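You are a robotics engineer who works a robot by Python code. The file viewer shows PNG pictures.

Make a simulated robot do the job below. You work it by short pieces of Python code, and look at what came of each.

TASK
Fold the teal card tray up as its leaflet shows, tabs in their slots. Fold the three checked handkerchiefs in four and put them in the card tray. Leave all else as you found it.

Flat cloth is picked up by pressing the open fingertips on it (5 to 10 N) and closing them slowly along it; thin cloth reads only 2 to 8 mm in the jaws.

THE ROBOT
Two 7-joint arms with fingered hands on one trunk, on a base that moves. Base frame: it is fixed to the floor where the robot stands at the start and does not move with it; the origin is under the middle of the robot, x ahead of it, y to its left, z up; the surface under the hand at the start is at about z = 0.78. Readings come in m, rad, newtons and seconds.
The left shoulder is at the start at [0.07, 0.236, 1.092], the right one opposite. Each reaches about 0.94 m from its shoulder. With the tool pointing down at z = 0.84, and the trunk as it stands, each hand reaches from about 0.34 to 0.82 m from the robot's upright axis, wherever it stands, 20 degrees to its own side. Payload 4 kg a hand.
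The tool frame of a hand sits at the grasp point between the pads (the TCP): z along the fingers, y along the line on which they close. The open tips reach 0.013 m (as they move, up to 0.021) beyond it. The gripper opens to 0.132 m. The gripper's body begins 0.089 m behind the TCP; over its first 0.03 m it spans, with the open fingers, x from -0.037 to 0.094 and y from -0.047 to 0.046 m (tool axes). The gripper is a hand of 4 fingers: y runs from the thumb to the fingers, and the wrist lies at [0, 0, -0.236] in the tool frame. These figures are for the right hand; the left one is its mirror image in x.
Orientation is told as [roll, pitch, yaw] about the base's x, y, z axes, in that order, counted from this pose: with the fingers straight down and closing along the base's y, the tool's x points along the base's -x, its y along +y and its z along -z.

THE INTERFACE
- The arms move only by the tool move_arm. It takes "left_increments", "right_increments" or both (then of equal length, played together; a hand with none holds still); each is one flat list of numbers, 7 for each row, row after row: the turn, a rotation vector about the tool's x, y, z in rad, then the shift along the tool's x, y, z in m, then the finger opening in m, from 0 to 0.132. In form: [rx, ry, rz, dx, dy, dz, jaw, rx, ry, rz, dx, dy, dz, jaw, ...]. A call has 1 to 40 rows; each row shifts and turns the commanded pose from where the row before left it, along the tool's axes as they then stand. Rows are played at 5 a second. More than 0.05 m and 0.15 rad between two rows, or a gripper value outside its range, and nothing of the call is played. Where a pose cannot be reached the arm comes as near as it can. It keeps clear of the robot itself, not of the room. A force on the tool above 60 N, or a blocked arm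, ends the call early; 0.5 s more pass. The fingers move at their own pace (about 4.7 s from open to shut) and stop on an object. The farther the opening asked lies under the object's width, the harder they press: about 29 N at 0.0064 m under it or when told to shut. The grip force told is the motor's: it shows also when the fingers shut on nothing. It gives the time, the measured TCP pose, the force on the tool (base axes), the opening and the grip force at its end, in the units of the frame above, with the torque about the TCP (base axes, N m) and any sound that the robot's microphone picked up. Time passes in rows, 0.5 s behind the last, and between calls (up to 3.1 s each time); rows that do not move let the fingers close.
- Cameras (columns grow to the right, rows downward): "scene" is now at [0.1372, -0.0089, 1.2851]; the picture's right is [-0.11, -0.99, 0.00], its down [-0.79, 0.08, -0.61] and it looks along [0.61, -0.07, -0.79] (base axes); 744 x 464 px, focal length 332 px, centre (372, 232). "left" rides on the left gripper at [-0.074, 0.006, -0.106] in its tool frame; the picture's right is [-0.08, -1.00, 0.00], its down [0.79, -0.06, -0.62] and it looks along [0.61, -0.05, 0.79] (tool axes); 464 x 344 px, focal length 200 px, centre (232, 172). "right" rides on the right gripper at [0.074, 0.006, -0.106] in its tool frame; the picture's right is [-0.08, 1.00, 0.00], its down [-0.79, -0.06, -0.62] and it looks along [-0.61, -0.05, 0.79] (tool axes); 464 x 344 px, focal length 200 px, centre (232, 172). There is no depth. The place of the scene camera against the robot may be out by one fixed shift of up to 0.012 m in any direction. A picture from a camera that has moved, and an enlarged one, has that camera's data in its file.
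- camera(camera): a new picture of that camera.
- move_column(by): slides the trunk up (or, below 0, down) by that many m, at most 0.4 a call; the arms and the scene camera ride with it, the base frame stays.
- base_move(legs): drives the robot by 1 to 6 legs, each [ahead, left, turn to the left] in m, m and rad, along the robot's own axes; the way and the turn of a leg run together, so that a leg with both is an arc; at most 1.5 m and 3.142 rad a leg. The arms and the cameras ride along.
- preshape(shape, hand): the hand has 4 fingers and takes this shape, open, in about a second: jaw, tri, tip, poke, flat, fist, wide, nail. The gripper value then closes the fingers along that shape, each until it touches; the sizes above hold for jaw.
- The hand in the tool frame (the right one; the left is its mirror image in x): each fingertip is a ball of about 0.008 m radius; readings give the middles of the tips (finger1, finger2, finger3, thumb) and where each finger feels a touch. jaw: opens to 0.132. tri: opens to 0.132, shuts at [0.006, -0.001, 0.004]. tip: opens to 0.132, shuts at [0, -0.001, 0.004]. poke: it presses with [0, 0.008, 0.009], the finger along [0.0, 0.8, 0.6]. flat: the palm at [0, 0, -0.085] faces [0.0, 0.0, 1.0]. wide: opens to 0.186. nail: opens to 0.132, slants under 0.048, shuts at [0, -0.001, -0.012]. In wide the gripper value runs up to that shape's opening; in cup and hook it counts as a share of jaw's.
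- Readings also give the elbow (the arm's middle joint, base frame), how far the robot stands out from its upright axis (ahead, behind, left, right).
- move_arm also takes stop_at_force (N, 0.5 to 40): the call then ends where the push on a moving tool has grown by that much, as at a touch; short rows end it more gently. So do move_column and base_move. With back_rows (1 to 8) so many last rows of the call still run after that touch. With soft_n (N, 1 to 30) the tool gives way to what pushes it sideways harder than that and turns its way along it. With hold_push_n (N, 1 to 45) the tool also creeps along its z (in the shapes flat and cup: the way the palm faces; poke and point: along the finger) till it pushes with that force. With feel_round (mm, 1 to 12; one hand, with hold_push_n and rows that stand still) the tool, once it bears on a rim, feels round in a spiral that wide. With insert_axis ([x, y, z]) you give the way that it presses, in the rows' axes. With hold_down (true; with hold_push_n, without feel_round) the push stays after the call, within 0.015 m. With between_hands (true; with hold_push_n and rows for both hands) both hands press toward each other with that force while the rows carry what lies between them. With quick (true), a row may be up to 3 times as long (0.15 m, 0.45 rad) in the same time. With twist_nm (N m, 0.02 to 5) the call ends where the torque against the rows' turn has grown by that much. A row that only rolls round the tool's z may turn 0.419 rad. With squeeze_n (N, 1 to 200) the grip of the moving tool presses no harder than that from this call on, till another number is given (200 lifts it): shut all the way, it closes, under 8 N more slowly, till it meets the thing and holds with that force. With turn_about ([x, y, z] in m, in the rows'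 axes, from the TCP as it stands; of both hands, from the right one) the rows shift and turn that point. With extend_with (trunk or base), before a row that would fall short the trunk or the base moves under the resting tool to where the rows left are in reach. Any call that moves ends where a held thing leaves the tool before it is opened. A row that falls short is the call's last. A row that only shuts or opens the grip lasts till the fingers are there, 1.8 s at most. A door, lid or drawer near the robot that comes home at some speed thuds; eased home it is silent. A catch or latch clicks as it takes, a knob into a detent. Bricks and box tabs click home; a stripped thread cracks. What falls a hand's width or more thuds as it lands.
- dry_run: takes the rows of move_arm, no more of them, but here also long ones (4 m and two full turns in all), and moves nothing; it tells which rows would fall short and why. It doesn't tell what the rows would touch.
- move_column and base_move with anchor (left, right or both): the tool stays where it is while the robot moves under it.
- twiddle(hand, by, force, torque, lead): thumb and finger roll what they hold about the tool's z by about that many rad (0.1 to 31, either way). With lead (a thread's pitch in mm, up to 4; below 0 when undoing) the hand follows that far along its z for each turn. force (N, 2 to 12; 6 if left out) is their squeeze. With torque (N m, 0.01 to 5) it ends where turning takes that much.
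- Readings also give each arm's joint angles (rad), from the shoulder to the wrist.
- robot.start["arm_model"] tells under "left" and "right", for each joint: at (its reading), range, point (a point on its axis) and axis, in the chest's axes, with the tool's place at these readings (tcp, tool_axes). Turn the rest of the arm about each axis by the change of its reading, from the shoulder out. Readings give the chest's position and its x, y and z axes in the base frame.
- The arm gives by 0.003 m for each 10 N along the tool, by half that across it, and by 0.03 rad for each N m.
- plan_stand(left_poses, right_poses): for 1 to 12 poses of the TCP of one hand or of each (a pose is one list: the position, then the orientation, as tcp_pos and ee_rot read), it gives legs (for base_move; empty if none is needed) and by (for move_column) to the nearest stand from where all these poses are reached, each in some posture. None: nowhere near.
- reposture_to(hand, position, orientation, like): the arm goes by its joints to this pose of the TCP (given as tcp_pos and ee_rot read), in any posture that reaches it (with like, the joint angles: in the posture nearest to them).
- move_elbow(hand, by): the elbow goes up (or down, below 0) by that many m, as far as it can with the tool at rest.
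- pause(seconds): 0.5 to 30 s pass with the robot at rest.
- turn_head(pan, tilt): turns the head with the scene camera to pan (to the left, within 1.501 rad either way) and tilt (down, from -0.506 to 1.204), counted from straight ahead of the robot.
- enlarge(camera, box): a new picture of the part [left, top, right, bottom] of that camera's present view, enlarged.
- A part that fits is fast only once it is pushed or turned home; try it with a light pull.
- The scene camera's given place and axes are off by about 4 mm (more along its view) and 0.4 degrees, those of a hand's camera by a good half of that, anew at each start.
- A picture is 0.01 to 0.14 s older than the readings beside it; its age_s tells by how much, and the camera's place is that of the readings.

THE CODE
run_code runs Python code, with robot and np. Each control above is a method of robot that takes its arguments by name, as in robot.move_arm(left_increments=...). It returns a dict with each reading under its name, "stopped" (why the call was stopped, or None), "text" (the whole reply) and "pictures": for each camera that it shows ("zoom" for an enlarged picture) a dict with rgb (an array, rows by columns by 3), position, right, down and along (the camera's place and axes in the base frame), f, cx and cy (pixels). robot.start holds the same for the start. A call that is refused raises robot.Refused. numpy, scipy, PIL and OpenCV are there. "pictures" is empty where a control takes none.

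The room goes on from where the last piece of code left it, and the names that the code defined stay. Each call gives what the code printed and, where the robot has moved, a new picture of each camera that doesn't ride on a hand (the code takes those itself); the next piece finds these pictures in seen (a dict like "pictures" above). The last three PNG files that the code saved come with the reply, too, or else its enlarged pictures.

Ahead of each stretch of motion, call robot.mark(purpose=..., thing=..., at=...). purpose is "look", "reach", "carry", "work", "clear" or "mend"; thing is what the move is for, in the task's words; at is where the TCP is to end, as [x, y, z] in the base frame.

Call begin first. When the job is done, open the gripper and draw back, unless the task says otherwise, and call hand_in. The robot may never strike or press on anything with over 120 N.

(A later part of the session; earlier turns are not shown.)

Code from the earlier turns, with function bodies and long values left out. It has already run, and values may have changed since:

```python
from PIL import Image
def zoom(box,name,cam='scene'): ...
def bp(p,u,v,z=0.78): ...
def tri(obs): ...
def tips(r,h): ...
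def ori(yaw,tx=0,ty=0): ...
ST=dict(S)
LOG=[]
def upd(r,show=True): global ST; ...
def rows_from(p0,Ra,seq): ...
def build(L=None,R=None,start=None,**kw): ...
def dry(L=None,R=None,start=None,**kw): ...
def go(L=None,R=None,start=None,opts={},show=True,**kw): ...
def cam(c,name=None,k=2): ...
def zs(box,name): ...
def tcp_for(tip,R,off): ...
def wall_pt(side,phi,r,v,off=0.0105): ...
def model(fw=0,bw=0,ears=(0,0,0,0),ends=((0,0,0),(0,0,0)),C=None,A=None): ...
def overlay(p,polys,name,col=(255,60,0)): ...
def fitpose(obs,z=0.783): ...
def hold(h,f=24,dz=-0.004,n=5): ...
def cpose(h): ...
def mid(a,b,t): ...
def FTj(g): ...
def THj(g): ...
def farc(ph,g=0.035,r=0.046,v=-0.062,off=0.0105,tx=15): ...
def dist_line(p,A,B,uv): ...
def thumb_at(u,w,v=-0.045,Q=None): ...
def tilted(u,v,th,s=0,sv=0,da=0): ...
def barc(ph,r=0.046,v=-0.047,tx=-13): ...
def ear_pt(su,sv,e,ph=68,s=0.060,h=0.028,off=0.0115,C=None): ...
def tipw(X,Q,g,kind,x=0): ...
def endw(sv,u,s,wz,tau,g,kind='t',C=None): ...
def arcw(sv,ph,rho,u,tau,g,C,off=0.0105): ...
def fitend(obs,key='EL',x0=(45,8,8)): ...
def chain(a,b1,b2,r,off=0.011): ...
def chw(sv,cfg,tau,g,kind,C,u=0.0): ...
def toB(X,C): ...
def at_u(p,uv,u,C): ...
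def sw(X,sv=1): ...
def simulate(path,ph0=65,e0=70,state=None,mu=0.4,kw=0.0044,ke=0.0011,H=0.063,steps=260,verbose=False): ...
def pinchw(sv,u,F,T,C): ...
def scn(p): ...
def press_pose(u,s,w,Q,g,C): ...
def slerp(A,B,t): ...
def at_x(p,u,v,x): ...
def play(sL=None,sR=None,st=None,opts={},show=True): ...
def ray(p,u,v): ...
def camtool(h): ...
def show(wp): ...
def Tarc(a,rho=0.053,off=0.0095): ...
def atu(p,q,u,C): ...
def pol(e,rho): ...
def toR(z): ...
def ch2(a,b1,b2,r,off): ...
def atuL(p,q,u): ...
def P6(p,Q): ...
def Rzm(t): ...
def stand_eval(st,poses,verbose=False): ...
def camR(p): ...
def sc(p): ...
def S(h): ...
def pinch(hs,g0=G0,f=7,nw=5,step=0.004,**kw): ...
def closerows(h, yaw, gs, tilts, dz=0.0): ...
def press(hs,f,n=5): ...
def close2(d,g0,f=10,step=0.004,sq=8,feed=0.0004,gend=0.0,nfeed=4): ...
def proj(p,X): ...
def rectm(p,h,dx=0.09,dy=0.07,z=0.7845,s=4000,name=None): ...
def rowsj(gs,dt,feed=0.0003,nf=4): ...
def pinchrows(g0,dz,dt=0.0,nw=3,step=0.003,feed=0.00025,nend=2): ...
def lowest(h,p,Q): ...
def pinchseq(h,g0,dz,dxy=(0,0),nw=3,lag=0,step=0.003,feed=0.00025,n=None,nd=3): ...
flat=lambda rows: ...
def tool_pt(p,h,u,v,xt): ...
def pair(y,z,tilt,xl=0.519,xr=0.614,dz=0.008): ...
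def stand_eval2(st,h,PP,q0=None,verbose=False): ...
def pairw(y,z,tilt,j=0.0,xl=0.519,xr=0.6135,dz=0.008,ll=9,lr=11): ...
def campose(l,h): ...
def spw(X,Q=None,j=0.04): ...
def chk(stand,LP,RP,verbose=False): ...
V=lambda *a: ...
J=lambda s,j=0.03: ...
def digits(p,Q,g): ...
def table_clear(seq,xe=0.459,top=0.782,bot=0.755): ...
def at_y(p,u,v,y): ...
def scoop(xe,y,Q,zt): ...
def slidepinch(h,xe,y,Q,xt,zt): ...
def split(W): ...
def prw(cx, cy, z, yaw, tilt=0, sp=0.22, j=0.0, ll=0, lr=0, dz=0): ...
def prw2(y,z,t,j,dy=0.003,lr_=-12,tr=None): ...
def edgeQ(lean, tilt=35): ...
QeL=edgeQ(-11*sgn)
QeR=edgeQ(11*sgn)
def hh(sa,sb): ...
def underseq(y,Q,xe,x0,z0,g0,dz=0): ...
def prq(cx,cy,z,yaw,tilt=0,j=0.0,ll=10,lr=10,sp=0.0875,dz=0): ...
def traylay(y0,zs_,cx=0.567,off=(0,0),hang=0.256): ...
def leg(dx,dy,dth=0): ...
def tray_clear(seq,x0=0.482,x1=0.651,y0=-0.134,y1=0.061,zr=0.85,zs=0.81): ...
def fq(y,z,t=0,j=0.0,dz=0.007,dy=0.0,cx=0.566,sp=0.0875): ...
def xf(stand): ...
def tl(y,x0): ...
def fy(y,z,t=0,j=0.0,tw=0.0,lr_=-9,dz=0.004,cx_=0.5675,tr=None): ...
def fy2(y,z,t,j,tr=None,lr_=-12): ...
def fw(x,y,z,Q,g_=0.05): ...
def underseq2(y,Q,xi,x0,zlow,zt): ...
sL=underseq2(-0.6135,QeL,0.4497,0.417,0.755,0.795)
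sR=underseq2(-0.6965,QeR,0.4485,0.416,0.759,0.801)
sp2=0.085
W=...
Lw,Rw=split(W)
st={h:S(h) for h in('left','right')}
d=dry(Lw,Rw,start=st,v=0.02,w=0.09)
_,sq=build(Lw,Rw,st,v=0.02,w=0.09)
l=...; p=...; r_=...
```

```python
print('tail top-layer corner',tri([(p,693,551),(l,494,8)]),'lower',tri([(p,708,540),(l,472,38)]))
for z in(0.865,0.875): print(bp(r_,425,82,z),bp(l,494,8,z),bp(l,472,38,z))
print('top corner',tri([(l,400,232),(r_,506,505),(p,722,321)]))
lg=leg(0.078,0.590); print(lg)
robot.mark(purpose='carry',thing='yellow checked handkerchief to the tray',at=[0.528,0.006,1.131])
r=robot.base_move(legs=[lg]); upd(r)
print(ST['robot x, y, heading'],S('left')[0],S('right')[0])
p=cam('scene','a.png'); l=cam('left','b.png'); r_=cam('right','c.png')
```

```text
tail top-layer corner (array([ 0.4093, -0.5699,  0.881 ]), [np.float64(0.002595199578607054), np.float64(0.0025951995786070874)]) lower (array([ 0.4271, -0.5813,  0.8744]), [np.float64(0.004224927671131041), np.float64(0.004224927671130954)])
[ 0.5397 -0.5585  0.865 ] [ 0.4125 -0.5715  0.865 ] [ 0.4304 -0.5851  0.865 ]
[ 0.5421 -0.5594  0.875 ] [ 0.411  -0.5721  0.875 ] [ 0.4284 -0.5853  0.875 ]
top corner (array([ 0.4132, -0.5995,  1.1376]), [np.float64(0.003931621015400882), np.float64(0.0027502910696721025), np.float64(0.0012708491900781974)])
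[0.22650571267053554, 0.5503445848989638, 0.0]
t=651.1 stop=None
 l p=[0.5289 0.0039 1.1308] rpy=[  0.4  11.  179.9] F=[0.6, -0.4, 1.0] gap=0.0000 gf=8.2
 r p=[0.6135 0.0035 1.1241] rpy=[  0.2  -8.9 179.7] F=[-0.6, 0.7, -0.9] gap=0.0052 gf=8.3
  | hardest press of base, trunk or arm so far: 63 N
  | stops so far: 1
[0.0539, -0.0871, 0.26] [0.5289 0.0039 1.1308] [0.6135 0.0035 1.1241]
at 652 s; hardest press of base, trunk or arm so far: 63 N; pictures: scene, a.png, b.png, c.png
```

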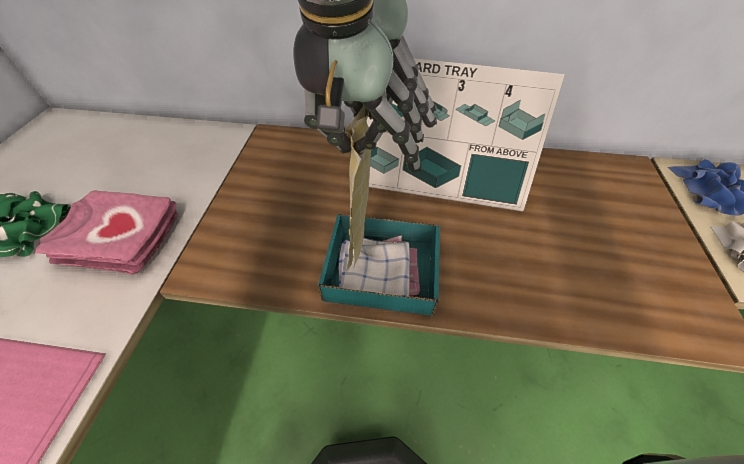

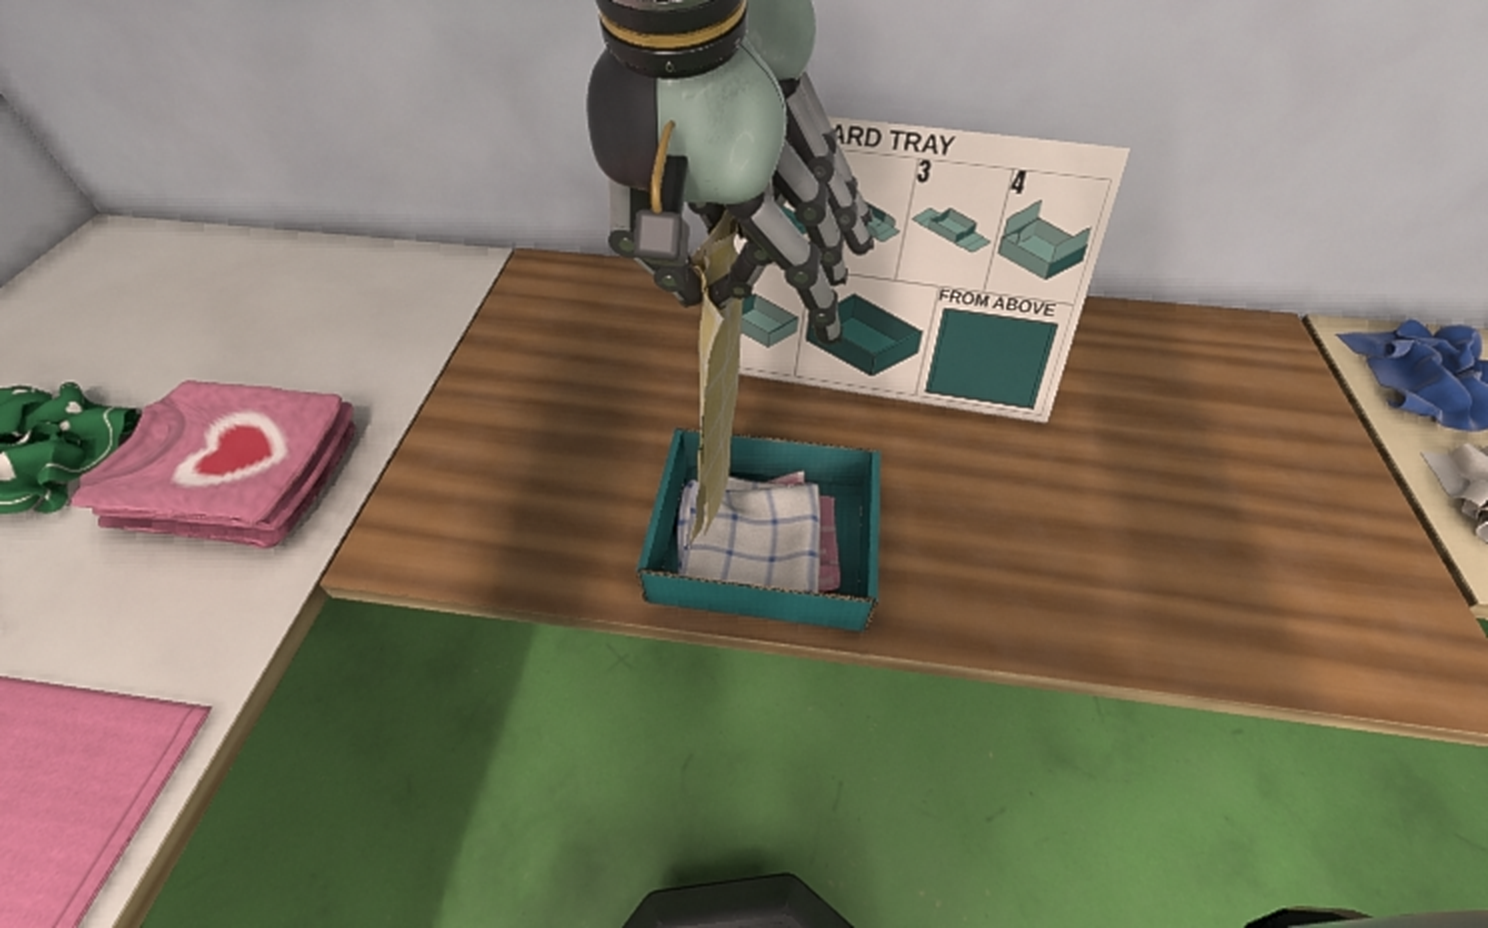

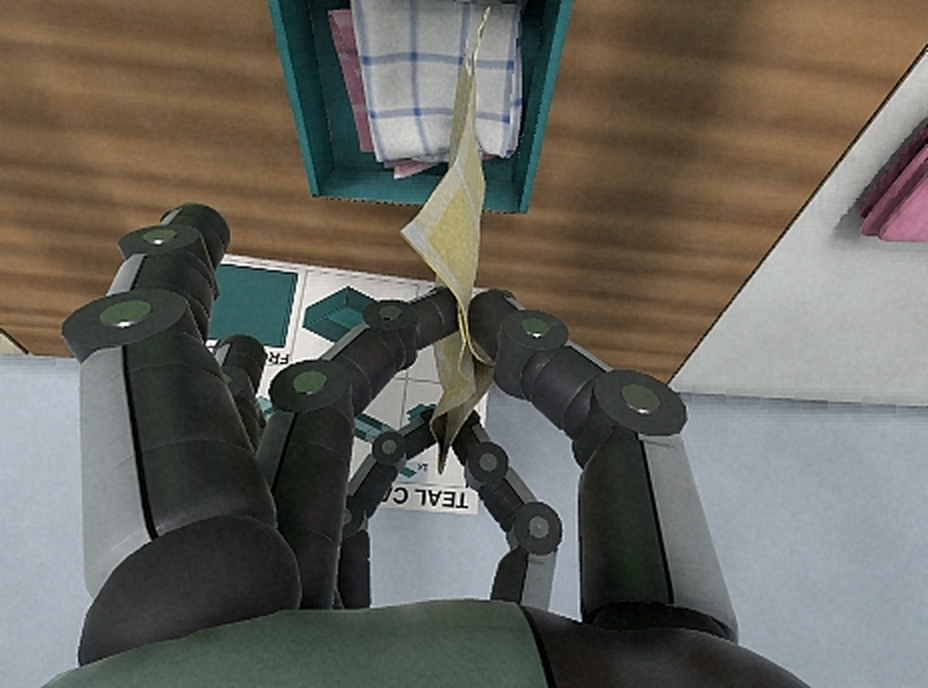

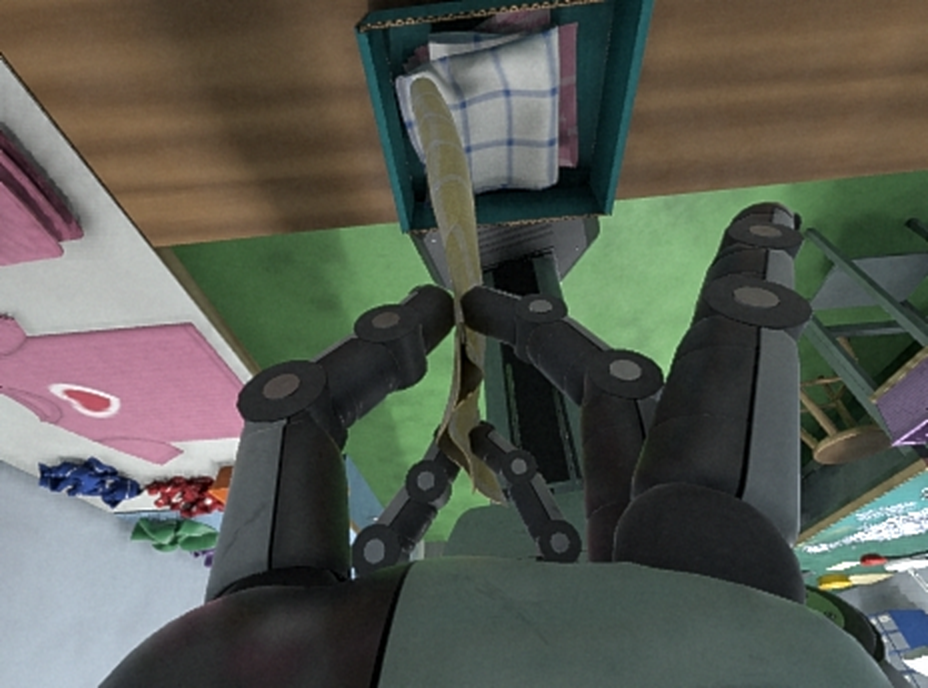

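```python
print('rim L',[np.round(bp(l,*uv,0.849),4) for uv in[(311,197),(527,213)]],'rim R',[np.round(bp(r_,*uv,0.849),4) for uv in[(356,23),(612,213),(402,232)]])
print('tail',tri([(p,692,546),(l,490,6)]),bp(r_,424,82,0.87))
def fq(y,z,t=0,j=0.0,dz=0.003,dy=0.0,cx=0.5765,sp=0.085,lr=8):
    a,b=prq(cx,y,z,180,t,j=j,ll=11,lr=lr,dz=dz,sp=sp); a[0][1]+=dy/2; b[0][1]-=dy/2; return a,b
zt=0.812+0.2555+0.003
W=[fq(0.02,1.10),fq(0.022,zt+0.004),fq(0.009,zt-0.018),fq(-0.028,zt-0.058),fq(-0.098,zt-0.135),fq(-0.113,0.917,-2)]
Lw,Rw=split(W); st={h:S(h) for h in('left','right')}
d=dry(Lw,Rw,start=st,v=0.013,w=0.08)
if 'every row' in d['text']:
    robot.mark(purpose='work',thing='yellow checked handkerchief: second fold into the tray',at=[0.534,0.006,0.852])
    r=go(Lw,Rw,start=st,v=0.013,w=0.08)
    z2=zs([300,190,470,330],'a.png'); l=cam('left','b.png'); r_=cam('right','c.png')
```

```text
rim L [array([ 0.6546, -0.1482,  0.849 ]), array([0.6538, 0.0704, 0.849 ])] rim R [array([0.6552, 0.0743, 0.849 ]), array([ 0.4864, -0.1395,  0.849 ]), array([0.4839, 0.0742, 0.849 ])]
tail (array([0.485 , 0.0148, 0.8954]), [np.float64(0.0043929723491909515), np.float64(0.0043929723491909385)]) [0.6195 0.0289 0.87  ]
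23 rows: every row is in reach
left fingertips at the last pose, as now bent (base frame): [[0.512, -0.192, 0.913], [0.535, -0.121, 0.912], [0.557, -0.191, 0.922], [0.535, -0.104, 0.913]]
right fingertips at the last pose, as now bent (base frame): [[0.641, -0.201, 0.916], [0.618, -0.12, 0.914], [0.596, -0.201, 0.923], [0.618, -0.103, 0.913]]
t=657.9 stop=None
 l p=[ 0.5342 -0.1136  0.9186] rpy=[   2.1   10.9 -179.7] F=[0.5, -0.2, 1.1] gap=0.0000 gf=8.1
 r p=[ 0.6188 -0.1134  0.9163] rpy=[  1.8  -7.9 179.9] F=[-0.1, 0.7, -0.9] gap=0.0052 gf=7.5
  | left joints allow a turn about the tool's z of: [1.745, -1.396]
  | right joints allow a turn about the tool's z of: [4.712, -1.396]
  | hardest press of base, trunk or arm so far: 63 N
  | stops so far: 1
at 658 s; hardest press of base, trunk or arm so far: 63 N; pictures: scene, a.png, b.png, c.png
```

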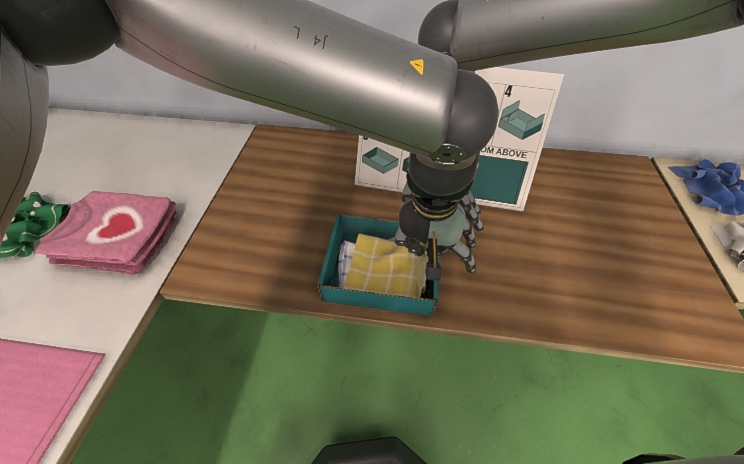

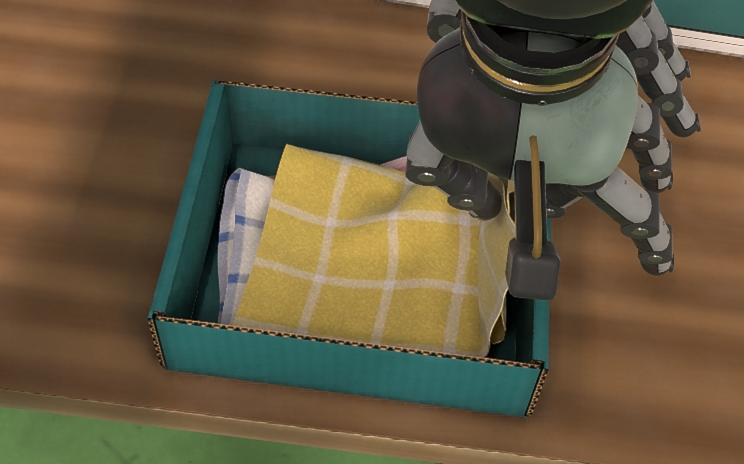

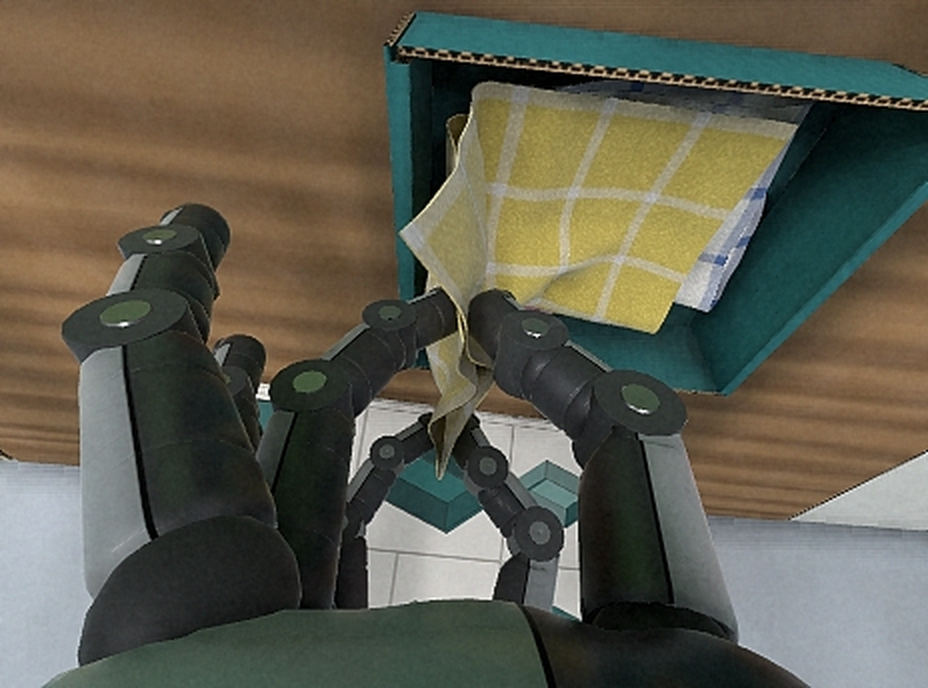

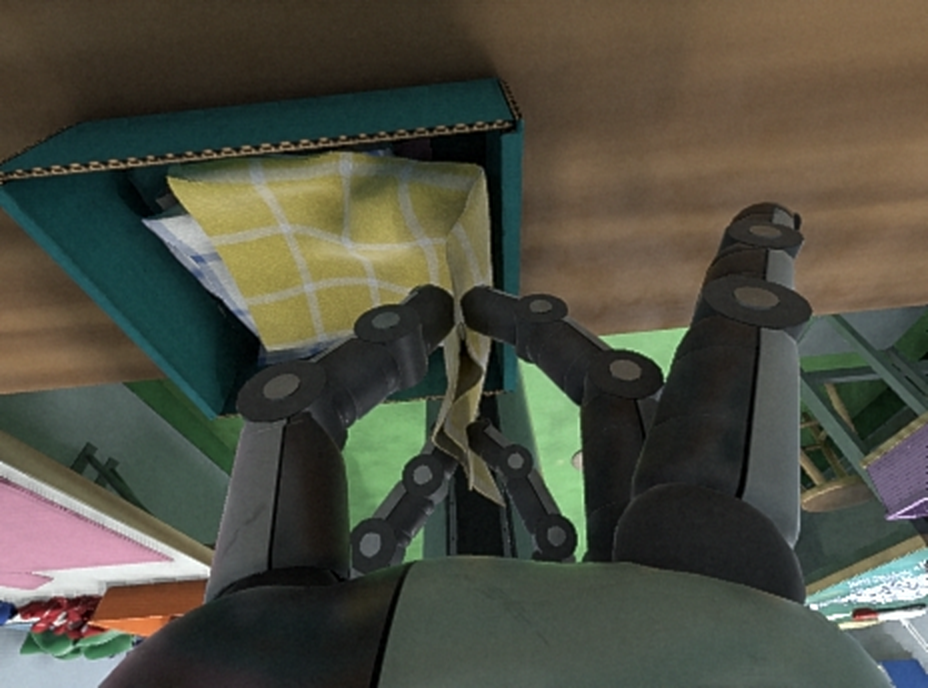

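```python
print('tail far',tri([(z2,286,145),(l,657,333),(r_,166,178)]))
print('tail near',tri([(l,798,124),(r_,262,349)]))
print('x(1,1)',tri([(z2,321,278),(l,651,198),(r_,306,285)]))
print('x(1,2)',tri([(z2,331,223),(l,619,260),(r_,288,227)]))
print('x(2,1)',tri([(z2,388,283),(l,574,192),(r_,376,281)]))
print('x(3,1)',tri([(z2,459,289),(l,498,190)]))
print('x(3,2)',tri([(z2,466,219),(l,493,270),(r_,417,246)]))
print('bend near',tri([(z2,487,357),(l,476,86)]))
def clr(W):
    Lw,Rw=split(W); _,sq=build(Lw,Rw,{h:S(h) for h in('left','right')},v=0.01,w=0.06)
    print(tray_clear(sq['left'],y1=0.059,zs=0.828),'\n  ',tray_clear(sq['right'],x1=0.652,y1=0.063,zs=0.828))
clr([fq(-0.098,0.914,-5),fq(-0.055,0.902,-9),fq(-0.015,0.875,-11),fq(0.004,0.855,-12),fq(0.006,0.855,-10,j=0.012),fq(0.01,0.865,-5,j=0.026),fq(0.015,0.89,0,j=0.034)])
```

```text
tail far (array([0.6343, 0.0232, 0.8143]), [np.float64(0.0017916380505074287), np.float64(0.0023567731341213437), np.float64(0.0015268779793635252)])
tail near (array([0.5044, 0.0363, 0.8023]), [np.float64(0.0030372718703437036), np.float64(0.003037271870343564)])
x(1,1) (array([ 0.5503, -0.0114,  0.7928]), [np.float64(0.0015474975819515409), np.float64(0.002433433048921356), np.float64(0.0034398678275975062)])
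x(1,2) (array([ 0.5925, -0.0136,  0.7924]), [np.float64(0.0020576400318898943), np.float64(0.0030239215796368027), np.float64(0.0015048958119161192)])
x(2,1) (array([ 0.5502, -0.0557,  0.795 ]), [np.float64(0.0016724537770028852), np.float64(0.0023931457582451925), np.float64(0.0008507671803795277)])
x(3,1) (array([ 0.563 , -0.0988,  0.7771]), [np.float64(0.0002805998495583054), np.float64(0.00028059984955822864)])
x(3,2) (array([ 0.5887, -0.0951,  0.8207]), [np.float64(0.002189109133259721), np.float64(0.00351210818054321), np.float64(0.005435132773909236)])
bend near (array([ 0.4979, -0.1167,  0.816 ]), [np.float64(0.000858582648647099), np.float64(0.000858582648647106)])
[('t', (0.011, 16, 'stack')), ('f', (0.0144, 14, 'stack')), ('td', (0.0164, 17, 'left')), ('sg3', (0.0225, 14, 'near'))] 
   [('sg1', (0.0056, 14, 'far')), ('t', (0.008, 16, 'stack')), ('f', (0.0114, 14, 'stack')), ('td', (0.0181, 17, 'left'))]
at 658 s; hardest press of base, trunk or arm so far: 63 N; pictures: none, as the robot has not moved
```

```python
W=[fq(-0.098,0.912,-5),fq(-0.058,0.896,-9),fq(-0.022,0.872,-11),fq(-0.008,0.858,-12)]
Lw,Rw=split(W); st={h:S(h) for h in('left','right')}
d=dry(Lw,Rw,start=st,v=0.012,w=0.06); clr(W)
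if 'every row' in d['text']:
    r=go(Lw,Rw,start=st,v=0.012,w=0.06)
    z2=zs([300,190,470,330],'a.png'); l=cam('left','b.png'); r_=cam('right','c.png')
```

```text
13 rows: every row is in reach
left fingertips at the last pose, as now bent (base frame): [[0.512, -0.086, 0.867], [0.535, -0.016, 0.854], [0.557, -0.083, 0.876], [0.535, 0.001, 0.852]]
right fingertips at the last pose, as now bent (base frame): [[0.642, -0.094, 0.872], [0.619, -0.015, 0.855], [0.596, -0.093, 0.879], [0.619, 0.002, 0.851]]
[('t', (0.0148, 14, 'stack')), ('f', (0.0174, 14, 'stack')), ('sg3', (0.0239, 14, 'near')), ('td', (0.0275, 14, 'stack'))] 
   [('sg1', (0.0081, 14, 'far')), ('t', (0.0118, 14, 'stack')), ('f', (0.0143, 14, 'stack')), ('td', (0.0231, 14, 'far'))]
t=661.7 stop=None
 l p=[ 0.5339 -0.0075  0.86  ] rpy=[  12.3   10.9 -177.7] F=[0.6, -0.5, 0.9] gap=0.0000 gf=7.9
 r p=[ 0.6193 -0.0081  0.8563] rpy=[ 12.1  -7.9 178.2] F=[0.0, 0.3, -1.1] gap=0.0053 gf=8.0
  | left joints allow a turn about the tool's z of: [4.712, -1.745]
  | right joints allow a turn about the tool's z of: [4.887, -1.396]
  | hardest press of base, trunk or arm so far: 63 N
  | stops so far: 1
at 662 s; hardest press of base, trunk or arm so far: 63 N; pictures: scene, a.png, b.png, c.png
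```

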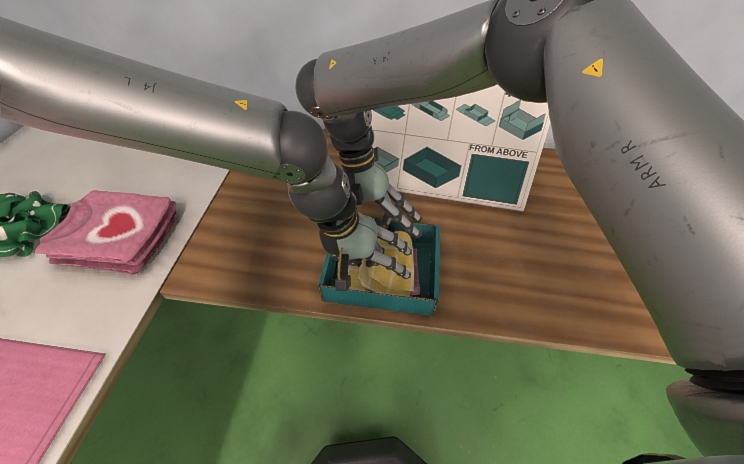

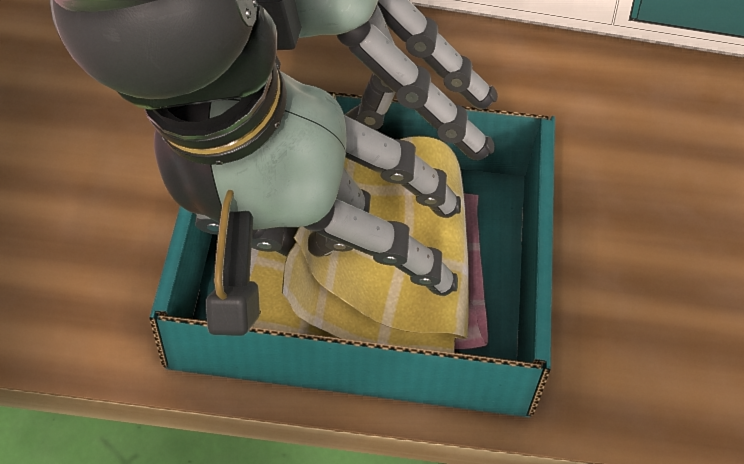

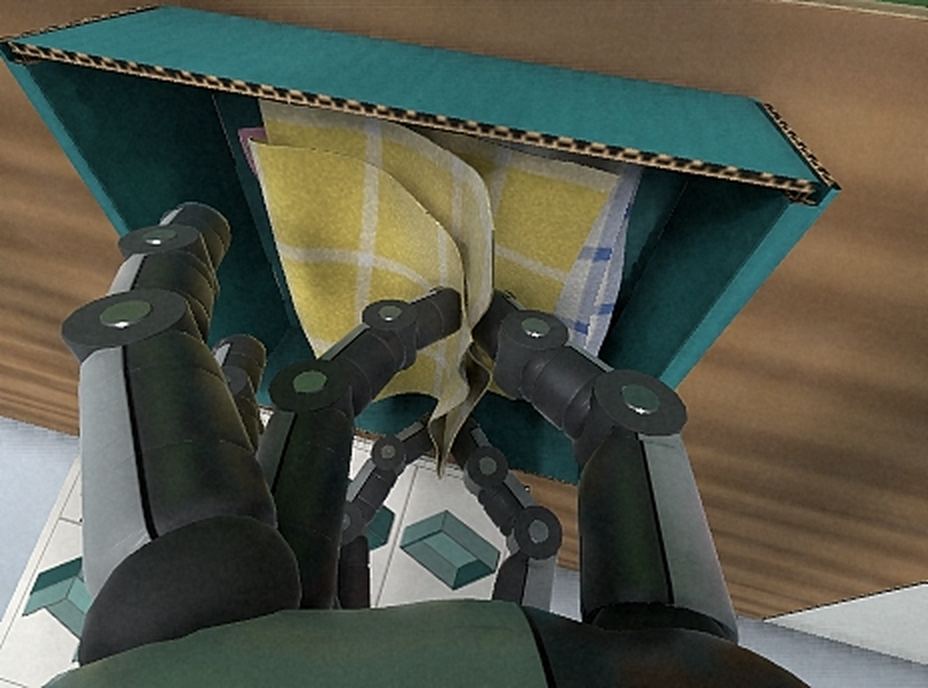

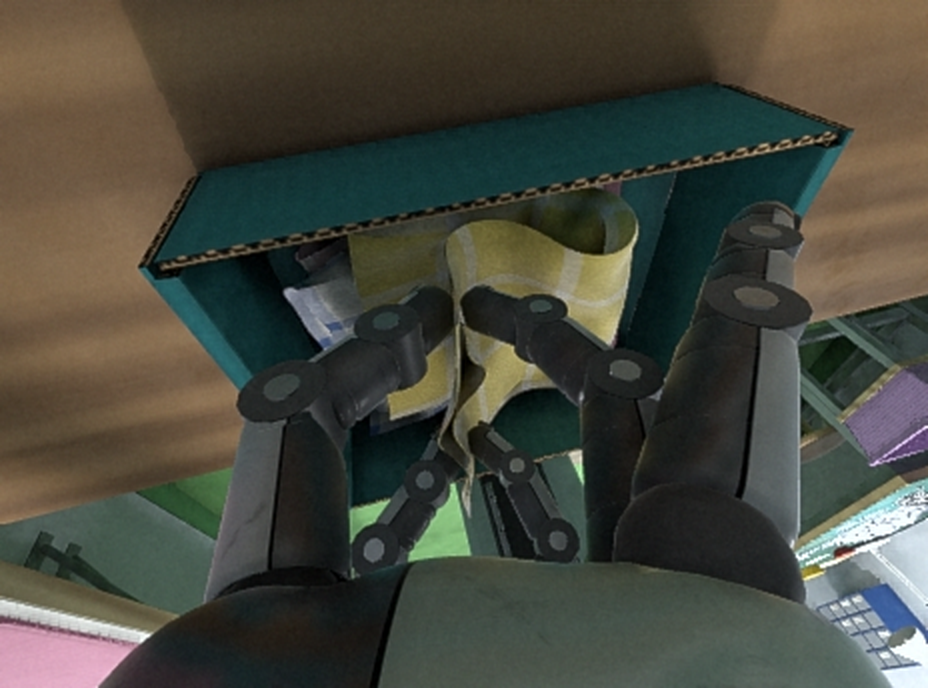

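```python
for z in(0.815,0.825): print(z,'L stripe',bp(l,366,259,z),bp(l,372,165,z),'fold',bp(l,250,141,z),bp(l,262,100,z),'R stripe',bp(r_,573,262,z),'fold',bp(r_,637,220,z))
print(tri([(l,372,165),(z2,386,324)]),tri([(l,250,141),(z2,469,337)]),tri([(r_,637,220),(z2,452,150)]))
print('tail',bp(l,617,175,0.806),bp(r_,348,237,0.814))
```

```text
0.815 L stripe [ 0.5544 -0.0624  0.815 ] [ 0.5109 -0.0551  0.815 ] fold [ 0.5103 -0.1024  0.815 ] [ 0.4953 -0.0926  0.815 ] R stripe [ 0.602  -0.0653  0.815 ] fold [ 0.6169 -0.0916  0.815 ]
0.825 L stripe [ 0.5459 -0.0574  0.825 ] [ 0.5057 -0.0507  0.825 ] fold [ 0.5052 -0.0944  0.825 ] [ 0.4912 -0.0854  0.825 ] R stripe [ 0.6098 -0.0601  0.825 ] fold [ 0.6236 -0.0844  0.825 ]
(array([ 0.5115, -0.0556,  0.8137]), [np.float64(8.862827288626635e-05), np.float64(8.862827288622676e-05)]) (array([ 0.5112, -0.1041,  0.8126]), [np.float64(0.0003174962300430269), np.float64(0.0003174962300429012)]) (array([ 0.6288, -0.0812,  0.8323]), [np.float64(0.0018452913578560729), np.float64(0.0018452913578561256)])
tail [0.5032 0.03   0.806 ] [0.6324 0.0241 0.814 ]
at 662 s; hardest press of base, trunk or arm so far: 63 N; pictures: none, as the robot has not moved
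```

```python
k=dict(cx=0.5755,dz=0.001)
W=[fq(0.001,0.851,-12,**k),fq(0.008,0.848,-12,**k),fq(0.011,0.849,-9,j=0.012,**k),fq(0.015,0.858,-5,j=0.026,**k),fq(0.019,0.88,0,j=0.034,**k),fq(0.02,0.905,1,j=0.036,**k)]
Lw,Rw=split(W); st={h:S(h) for h in('left','right')}
d=dry(Lw,Rw,start=st,v=0.008,w=0.06); clr(W)
if 'every row' in d['text']:
    robot.mark(purpose='work',thing='yellow checked handkerchief: lay the end down and let go',at=[float(v) for v in Lw[-1][0]])
    r=go(Lw,Rw,start=st,v=0.008,w=0.06)
    z2=zs([300,190,470,330],'a.png'); l=cam('left','b.png'); r_=cam('right','c.png')
```

```text
15 rows: every row is in reach
left fingertips at the last pose, as now bent (base frame): [[0.511, -0.059, 0.895], [0.534, 0.012, 0.898], [0.556, -0.058, 0.904], [0.534, 0.029, 0.9]]
right fingertips at the last pose, as now bent (base frame): [[0.64, -0.067, 0.9], [0.617, 0.014, 0.901], [0.595, -0.068, 0.907], [0.617, 0.031, 0.902]]
[('t', (0.0037, 3, 'stack')), ('f', (0.0064, 2, 'stack')), ('td', (0.0089, 5, 'left')), ('tm', (0.0146, 2, 'left'))] 
   [('sg1', (0.0025, 2, 'far')), ('t', (0.0027, 3, 'stack')), ('f', (0.0053, 2, 'stack')), ('td', (0.0115, 6, 'left'))]
t=665.3 stop=None
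 l p=[0.5332 0.0187 0.905 ] rpy=[ -1.   10.9 179.8] F=[0.2, -0.2, 0.7] gap=0.0354 gf=0.1
 r p=[0.6182 0.0192 0.904 ] rpy=[  -0.5   -8.1 -179.9] F=[0.2, 0.8, -1.1] gap=0.0349 gf=0.0
  | left joints allow a turn about the tool's z of: [4.712, -1.571]
  | right joints allow a turn about the tool's z of: [4.712, -1.571]
  | hardest press of base, trunk or arm so far: 63 N
  | stops so far: 1
at 665 s; hardest press of base, trunk or arm so far: 63 N; pictures: scene, a.png, b.png, c.png
```

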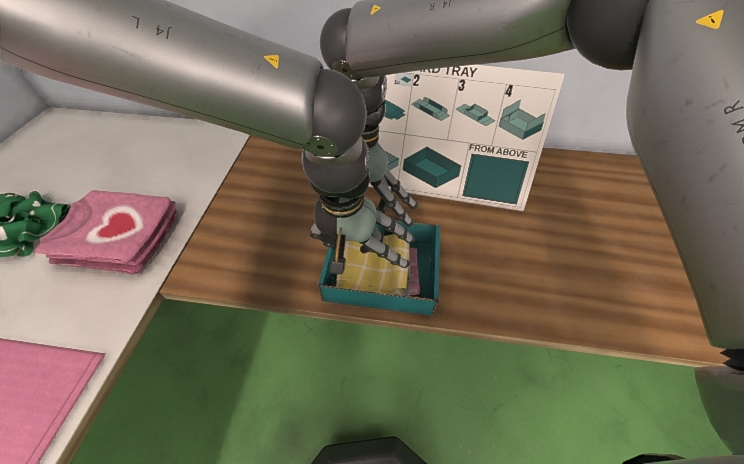

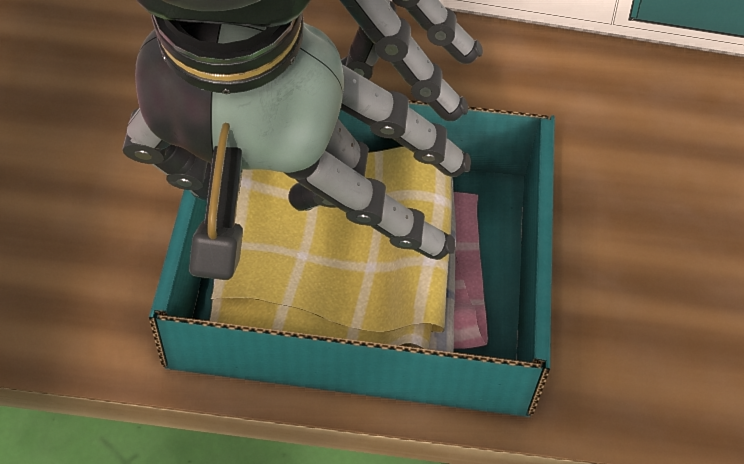

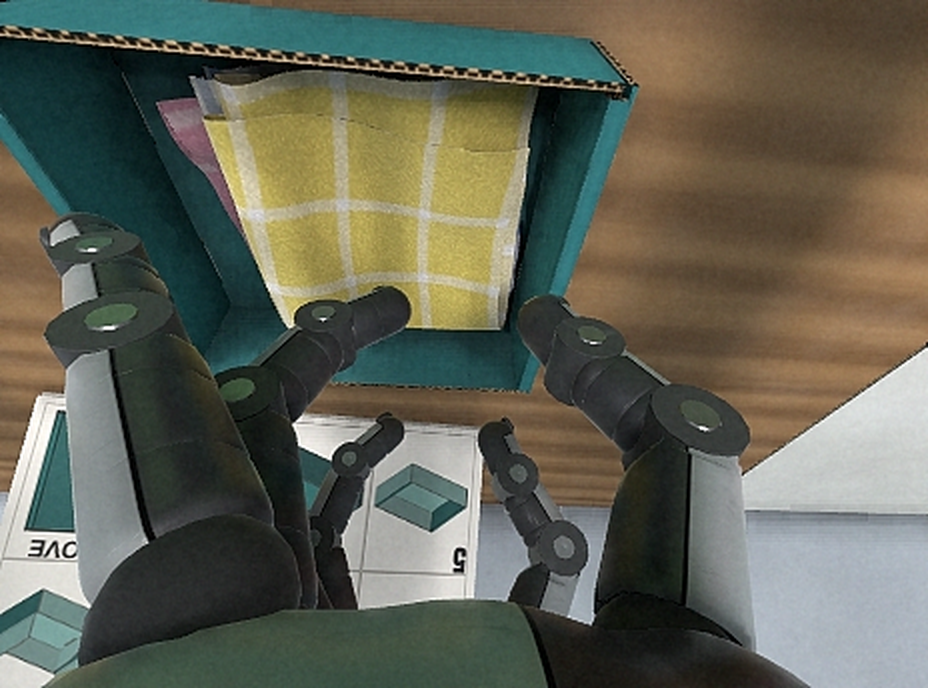

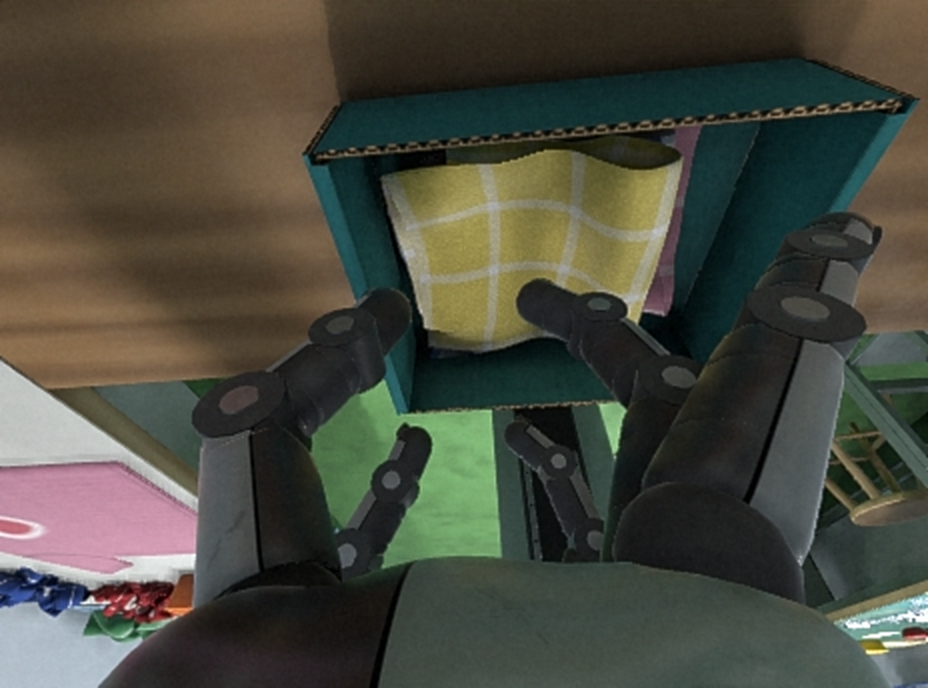

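```python
print('top far corner',tri([(l,503,330),(r_,383,176)]))
print('top near corner (outer layer)',tri([(l,529,149),(z2,212,298)]))
print('fold near (outer)',tri([(l,204,116),(z2,445,326)]))
print('x',tri([(l,342,205),(z2,371,265)]),tri([(l,425,216),(z2,302,259),(r_,493,271)]),tri([(l,423,283),(r_,492,206)]),tri([(l,350,281),(r_,576,211)]))
print('inner near corner',bp(r_,428,346,0.815),'tail far',bp(r_,447,152,0.814),'fold far',bp(r_,682,158,0.828))
z1=zoom([170,50,350,190],'a.png','right'); z3=zoom([70,20,290,185],'b.png','left')
```

```text
top far corner (array([0.6302, 0.0528, 0.8171]), [np.float64(0.002316284456133289), np.float64(0.0023162844561332866)])
top near corner (outer layer) (array([0.5266, 0.0516, 0.7882]), [np.float64(0.0014586502874928565), np.float64(0.0014586502874928812)])
fold near (outer) (array([ 0.5113, -0.0895,  0.819 ]), [np.float64(0.0006983789136792483), np.float64(0.0006983789136794088)])
x (array([ 0.5511, -0.0421,  0.811 ]), [np.float64(4.417417634020685e-05), np.float64(4.417417633997135e-05)]) (array([0.5595, 0.002 , 0.798 ]), [np.float64(0.004160207504008776), np.float64(0.0022588489221610775), np.float64(0.0038303744252603774)]) (array([0.6047, 0.0016, 0.804 ]), [np.float64(0.003914519682251075), np.float64(0.003914519682251072)]) (array([ 0.6009, -0.041 ,  0.8094]), [np.float64(0.004183847899668449), np.float64(0.004183847899668453)])
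inner near corner [0.5146 0.0511 0.815 ] tail far [0.6371 0.0252 0.814 ] fold far [ 0.6324 -0.0728  0.828 ]
at 665 s; hardest press of base, trunk or arm so far: 63 N; pictures: a.png, b.png
```

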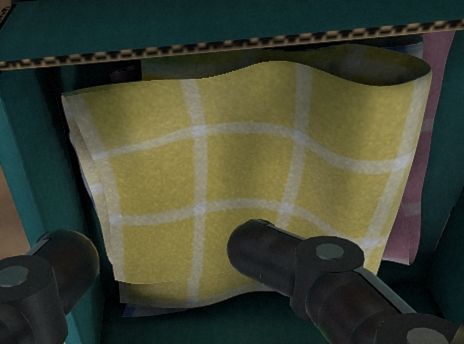

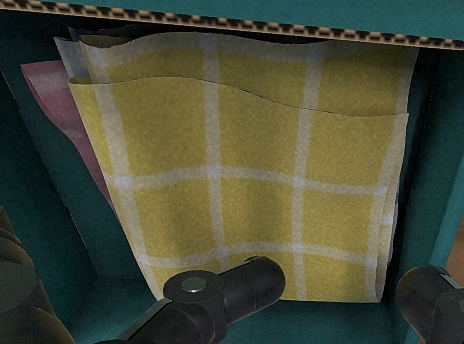

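```python
Lw=[(V(0.522,0.03,0.945),ori(172,8,0),0.05),(V(0.47,0.11,0.985),ori(148,4,0),0.08),(V(0.43,0.21,0.995),ori(120,0,0),0.11)]
Rw=[(V(0.617,-0.005,0.945),ori(170,-5,0),0.05),(V(0.56,-0.13,0.985),ori(138,0,0),0.08),(V(0.49,-0.27,0.995),ori(105,0,0),0.11)]
st={h:S(h) for h in('left','right')}
d=dry(Lw,Rw,start=st,v=0.028,w=0.11)
_,sq=build(Lw,Rw,st,v=0.028,w=0.11); print(hh(sq['left'],sq['right']).min(),tray_clear(sq['left'],zs=0.835)[:2],tray_clear(sq['right'],zs=0.835)[:2])
if 'every row' in d['text']:
    robot.mark(purpose='clear',thing='card tray with the three handkerchiefs',at=[0.43,0.21,0.995])
    r=go(Lw,Rw,start=st,v=0.028,w=0.11)
    p=cam('scene','a.png'); z2=zs([305,200,455,325],'b.png')
```

```text
16 rows: every row is in reach
left fingertips at the last pose, as now bent (base frame): [[0.333, 0.181, 1.003], [0.407, 0.198, 0.99], [0.352, 0.139, 1.007], [0.452, 0.224, 0.992]]
right fingertips at the last pose, as now bent (base frame): [[0.398, -0.318, 1.003], [0.464, -0.276, 0.988], [0.391, -0.272, 0.999], [0.515, -0.263, 0.989]]
0.022 [('t', (0.0482, 0, 'left')), ('f', (0.0597, 0, 'stack'))] [('t', (0.0482, 0, 'left')), ('f', (0.0542, 0, 'far'))]
t=669.0 stop=None
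 l p=[0.4295 0.2104 0.9955] rpy=[ -0.2   0.  120.2] F=[0.3, -0.4, 1.2] gap=0.0970 gf=0.1
 r p=[ 0.4884 -0.2704  0.993 ] rpy=[ -0.1  -0.4 105.2] F=[0.1, 0.9, -1.2] gap=0.0963 gf=0.1
  | left joints allow a turn about the tool's z of: [3.142, -2.793]
  | right joints allow a turn about the tool's z of: [3.316, -2.618]
  | hardest press of base, trunk or arm so far: 63 N
  | stops so far: 1
at 669 s; hardest press of base, trunk or arm so far: 63 N; pictures: scene, a.png, b.png
```

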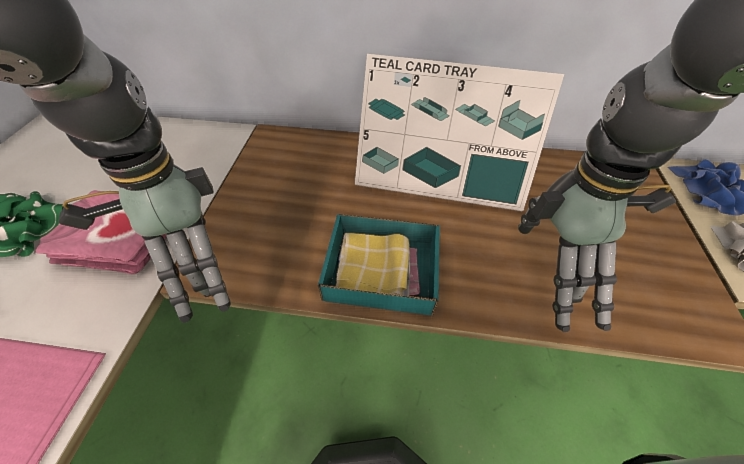

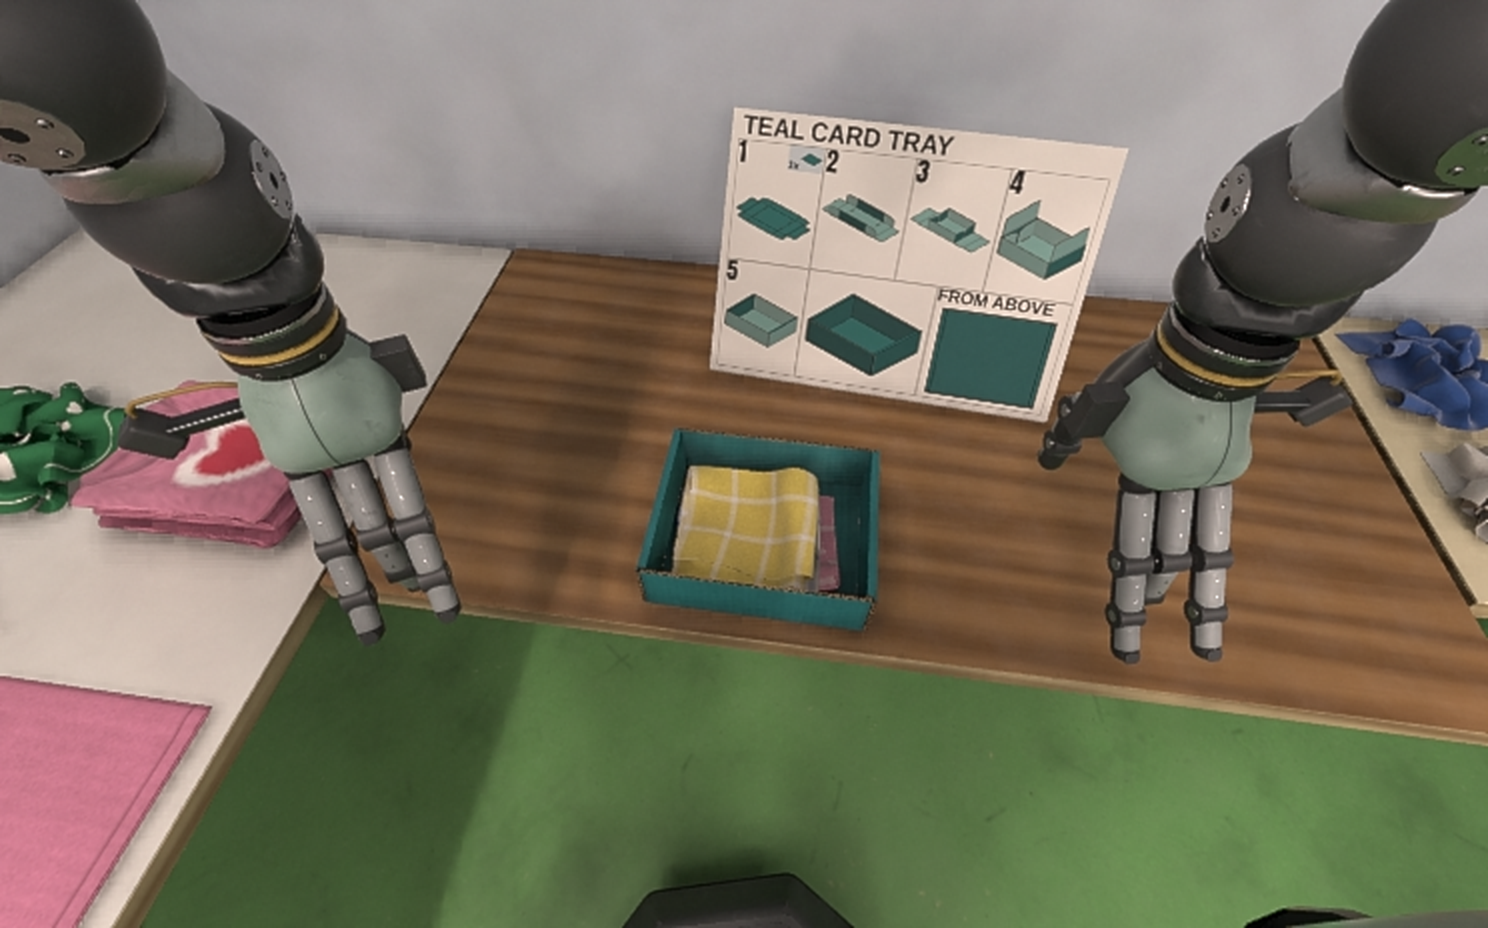

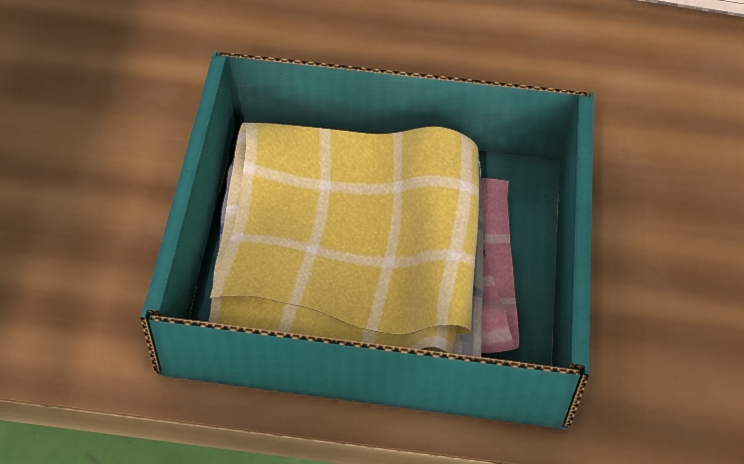

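```python
print('leaflet foot now',bp(p,710,369,0.782),bp(p,1046,421,0.782))
print('rim now',[np.round(bp(p,*uv,0.849),3).tolist() for uv in[(639,571),(877,600),(879,451),(677,429)]])
s0=robot.start['pictures']['scene']; Image.fromarray(s0['rgb']).save('c.png')
l=cam('left','a.png'); r_=cam('right','b.png')
print([ln for e in LOG[-60:] for ln in (e if isinstance(e,str) else e.get('text','')).split('\n') if 'heard' in ln])
```

```text
leaflet foot now [0.813  0.0676 0.782 ] [ 0.7865 -0.3526  0.782 ]
rim now [[0.477, 0.069, 0.849], [0.481, -0.146, 0.849], [0.652, -0.143, 0.849], [0.65, 0.071, 0.849]]
[]
at 669 s; hardest press of base, trunk or arm so far: 63 N; pictures: c.png, a.png, b.png
```

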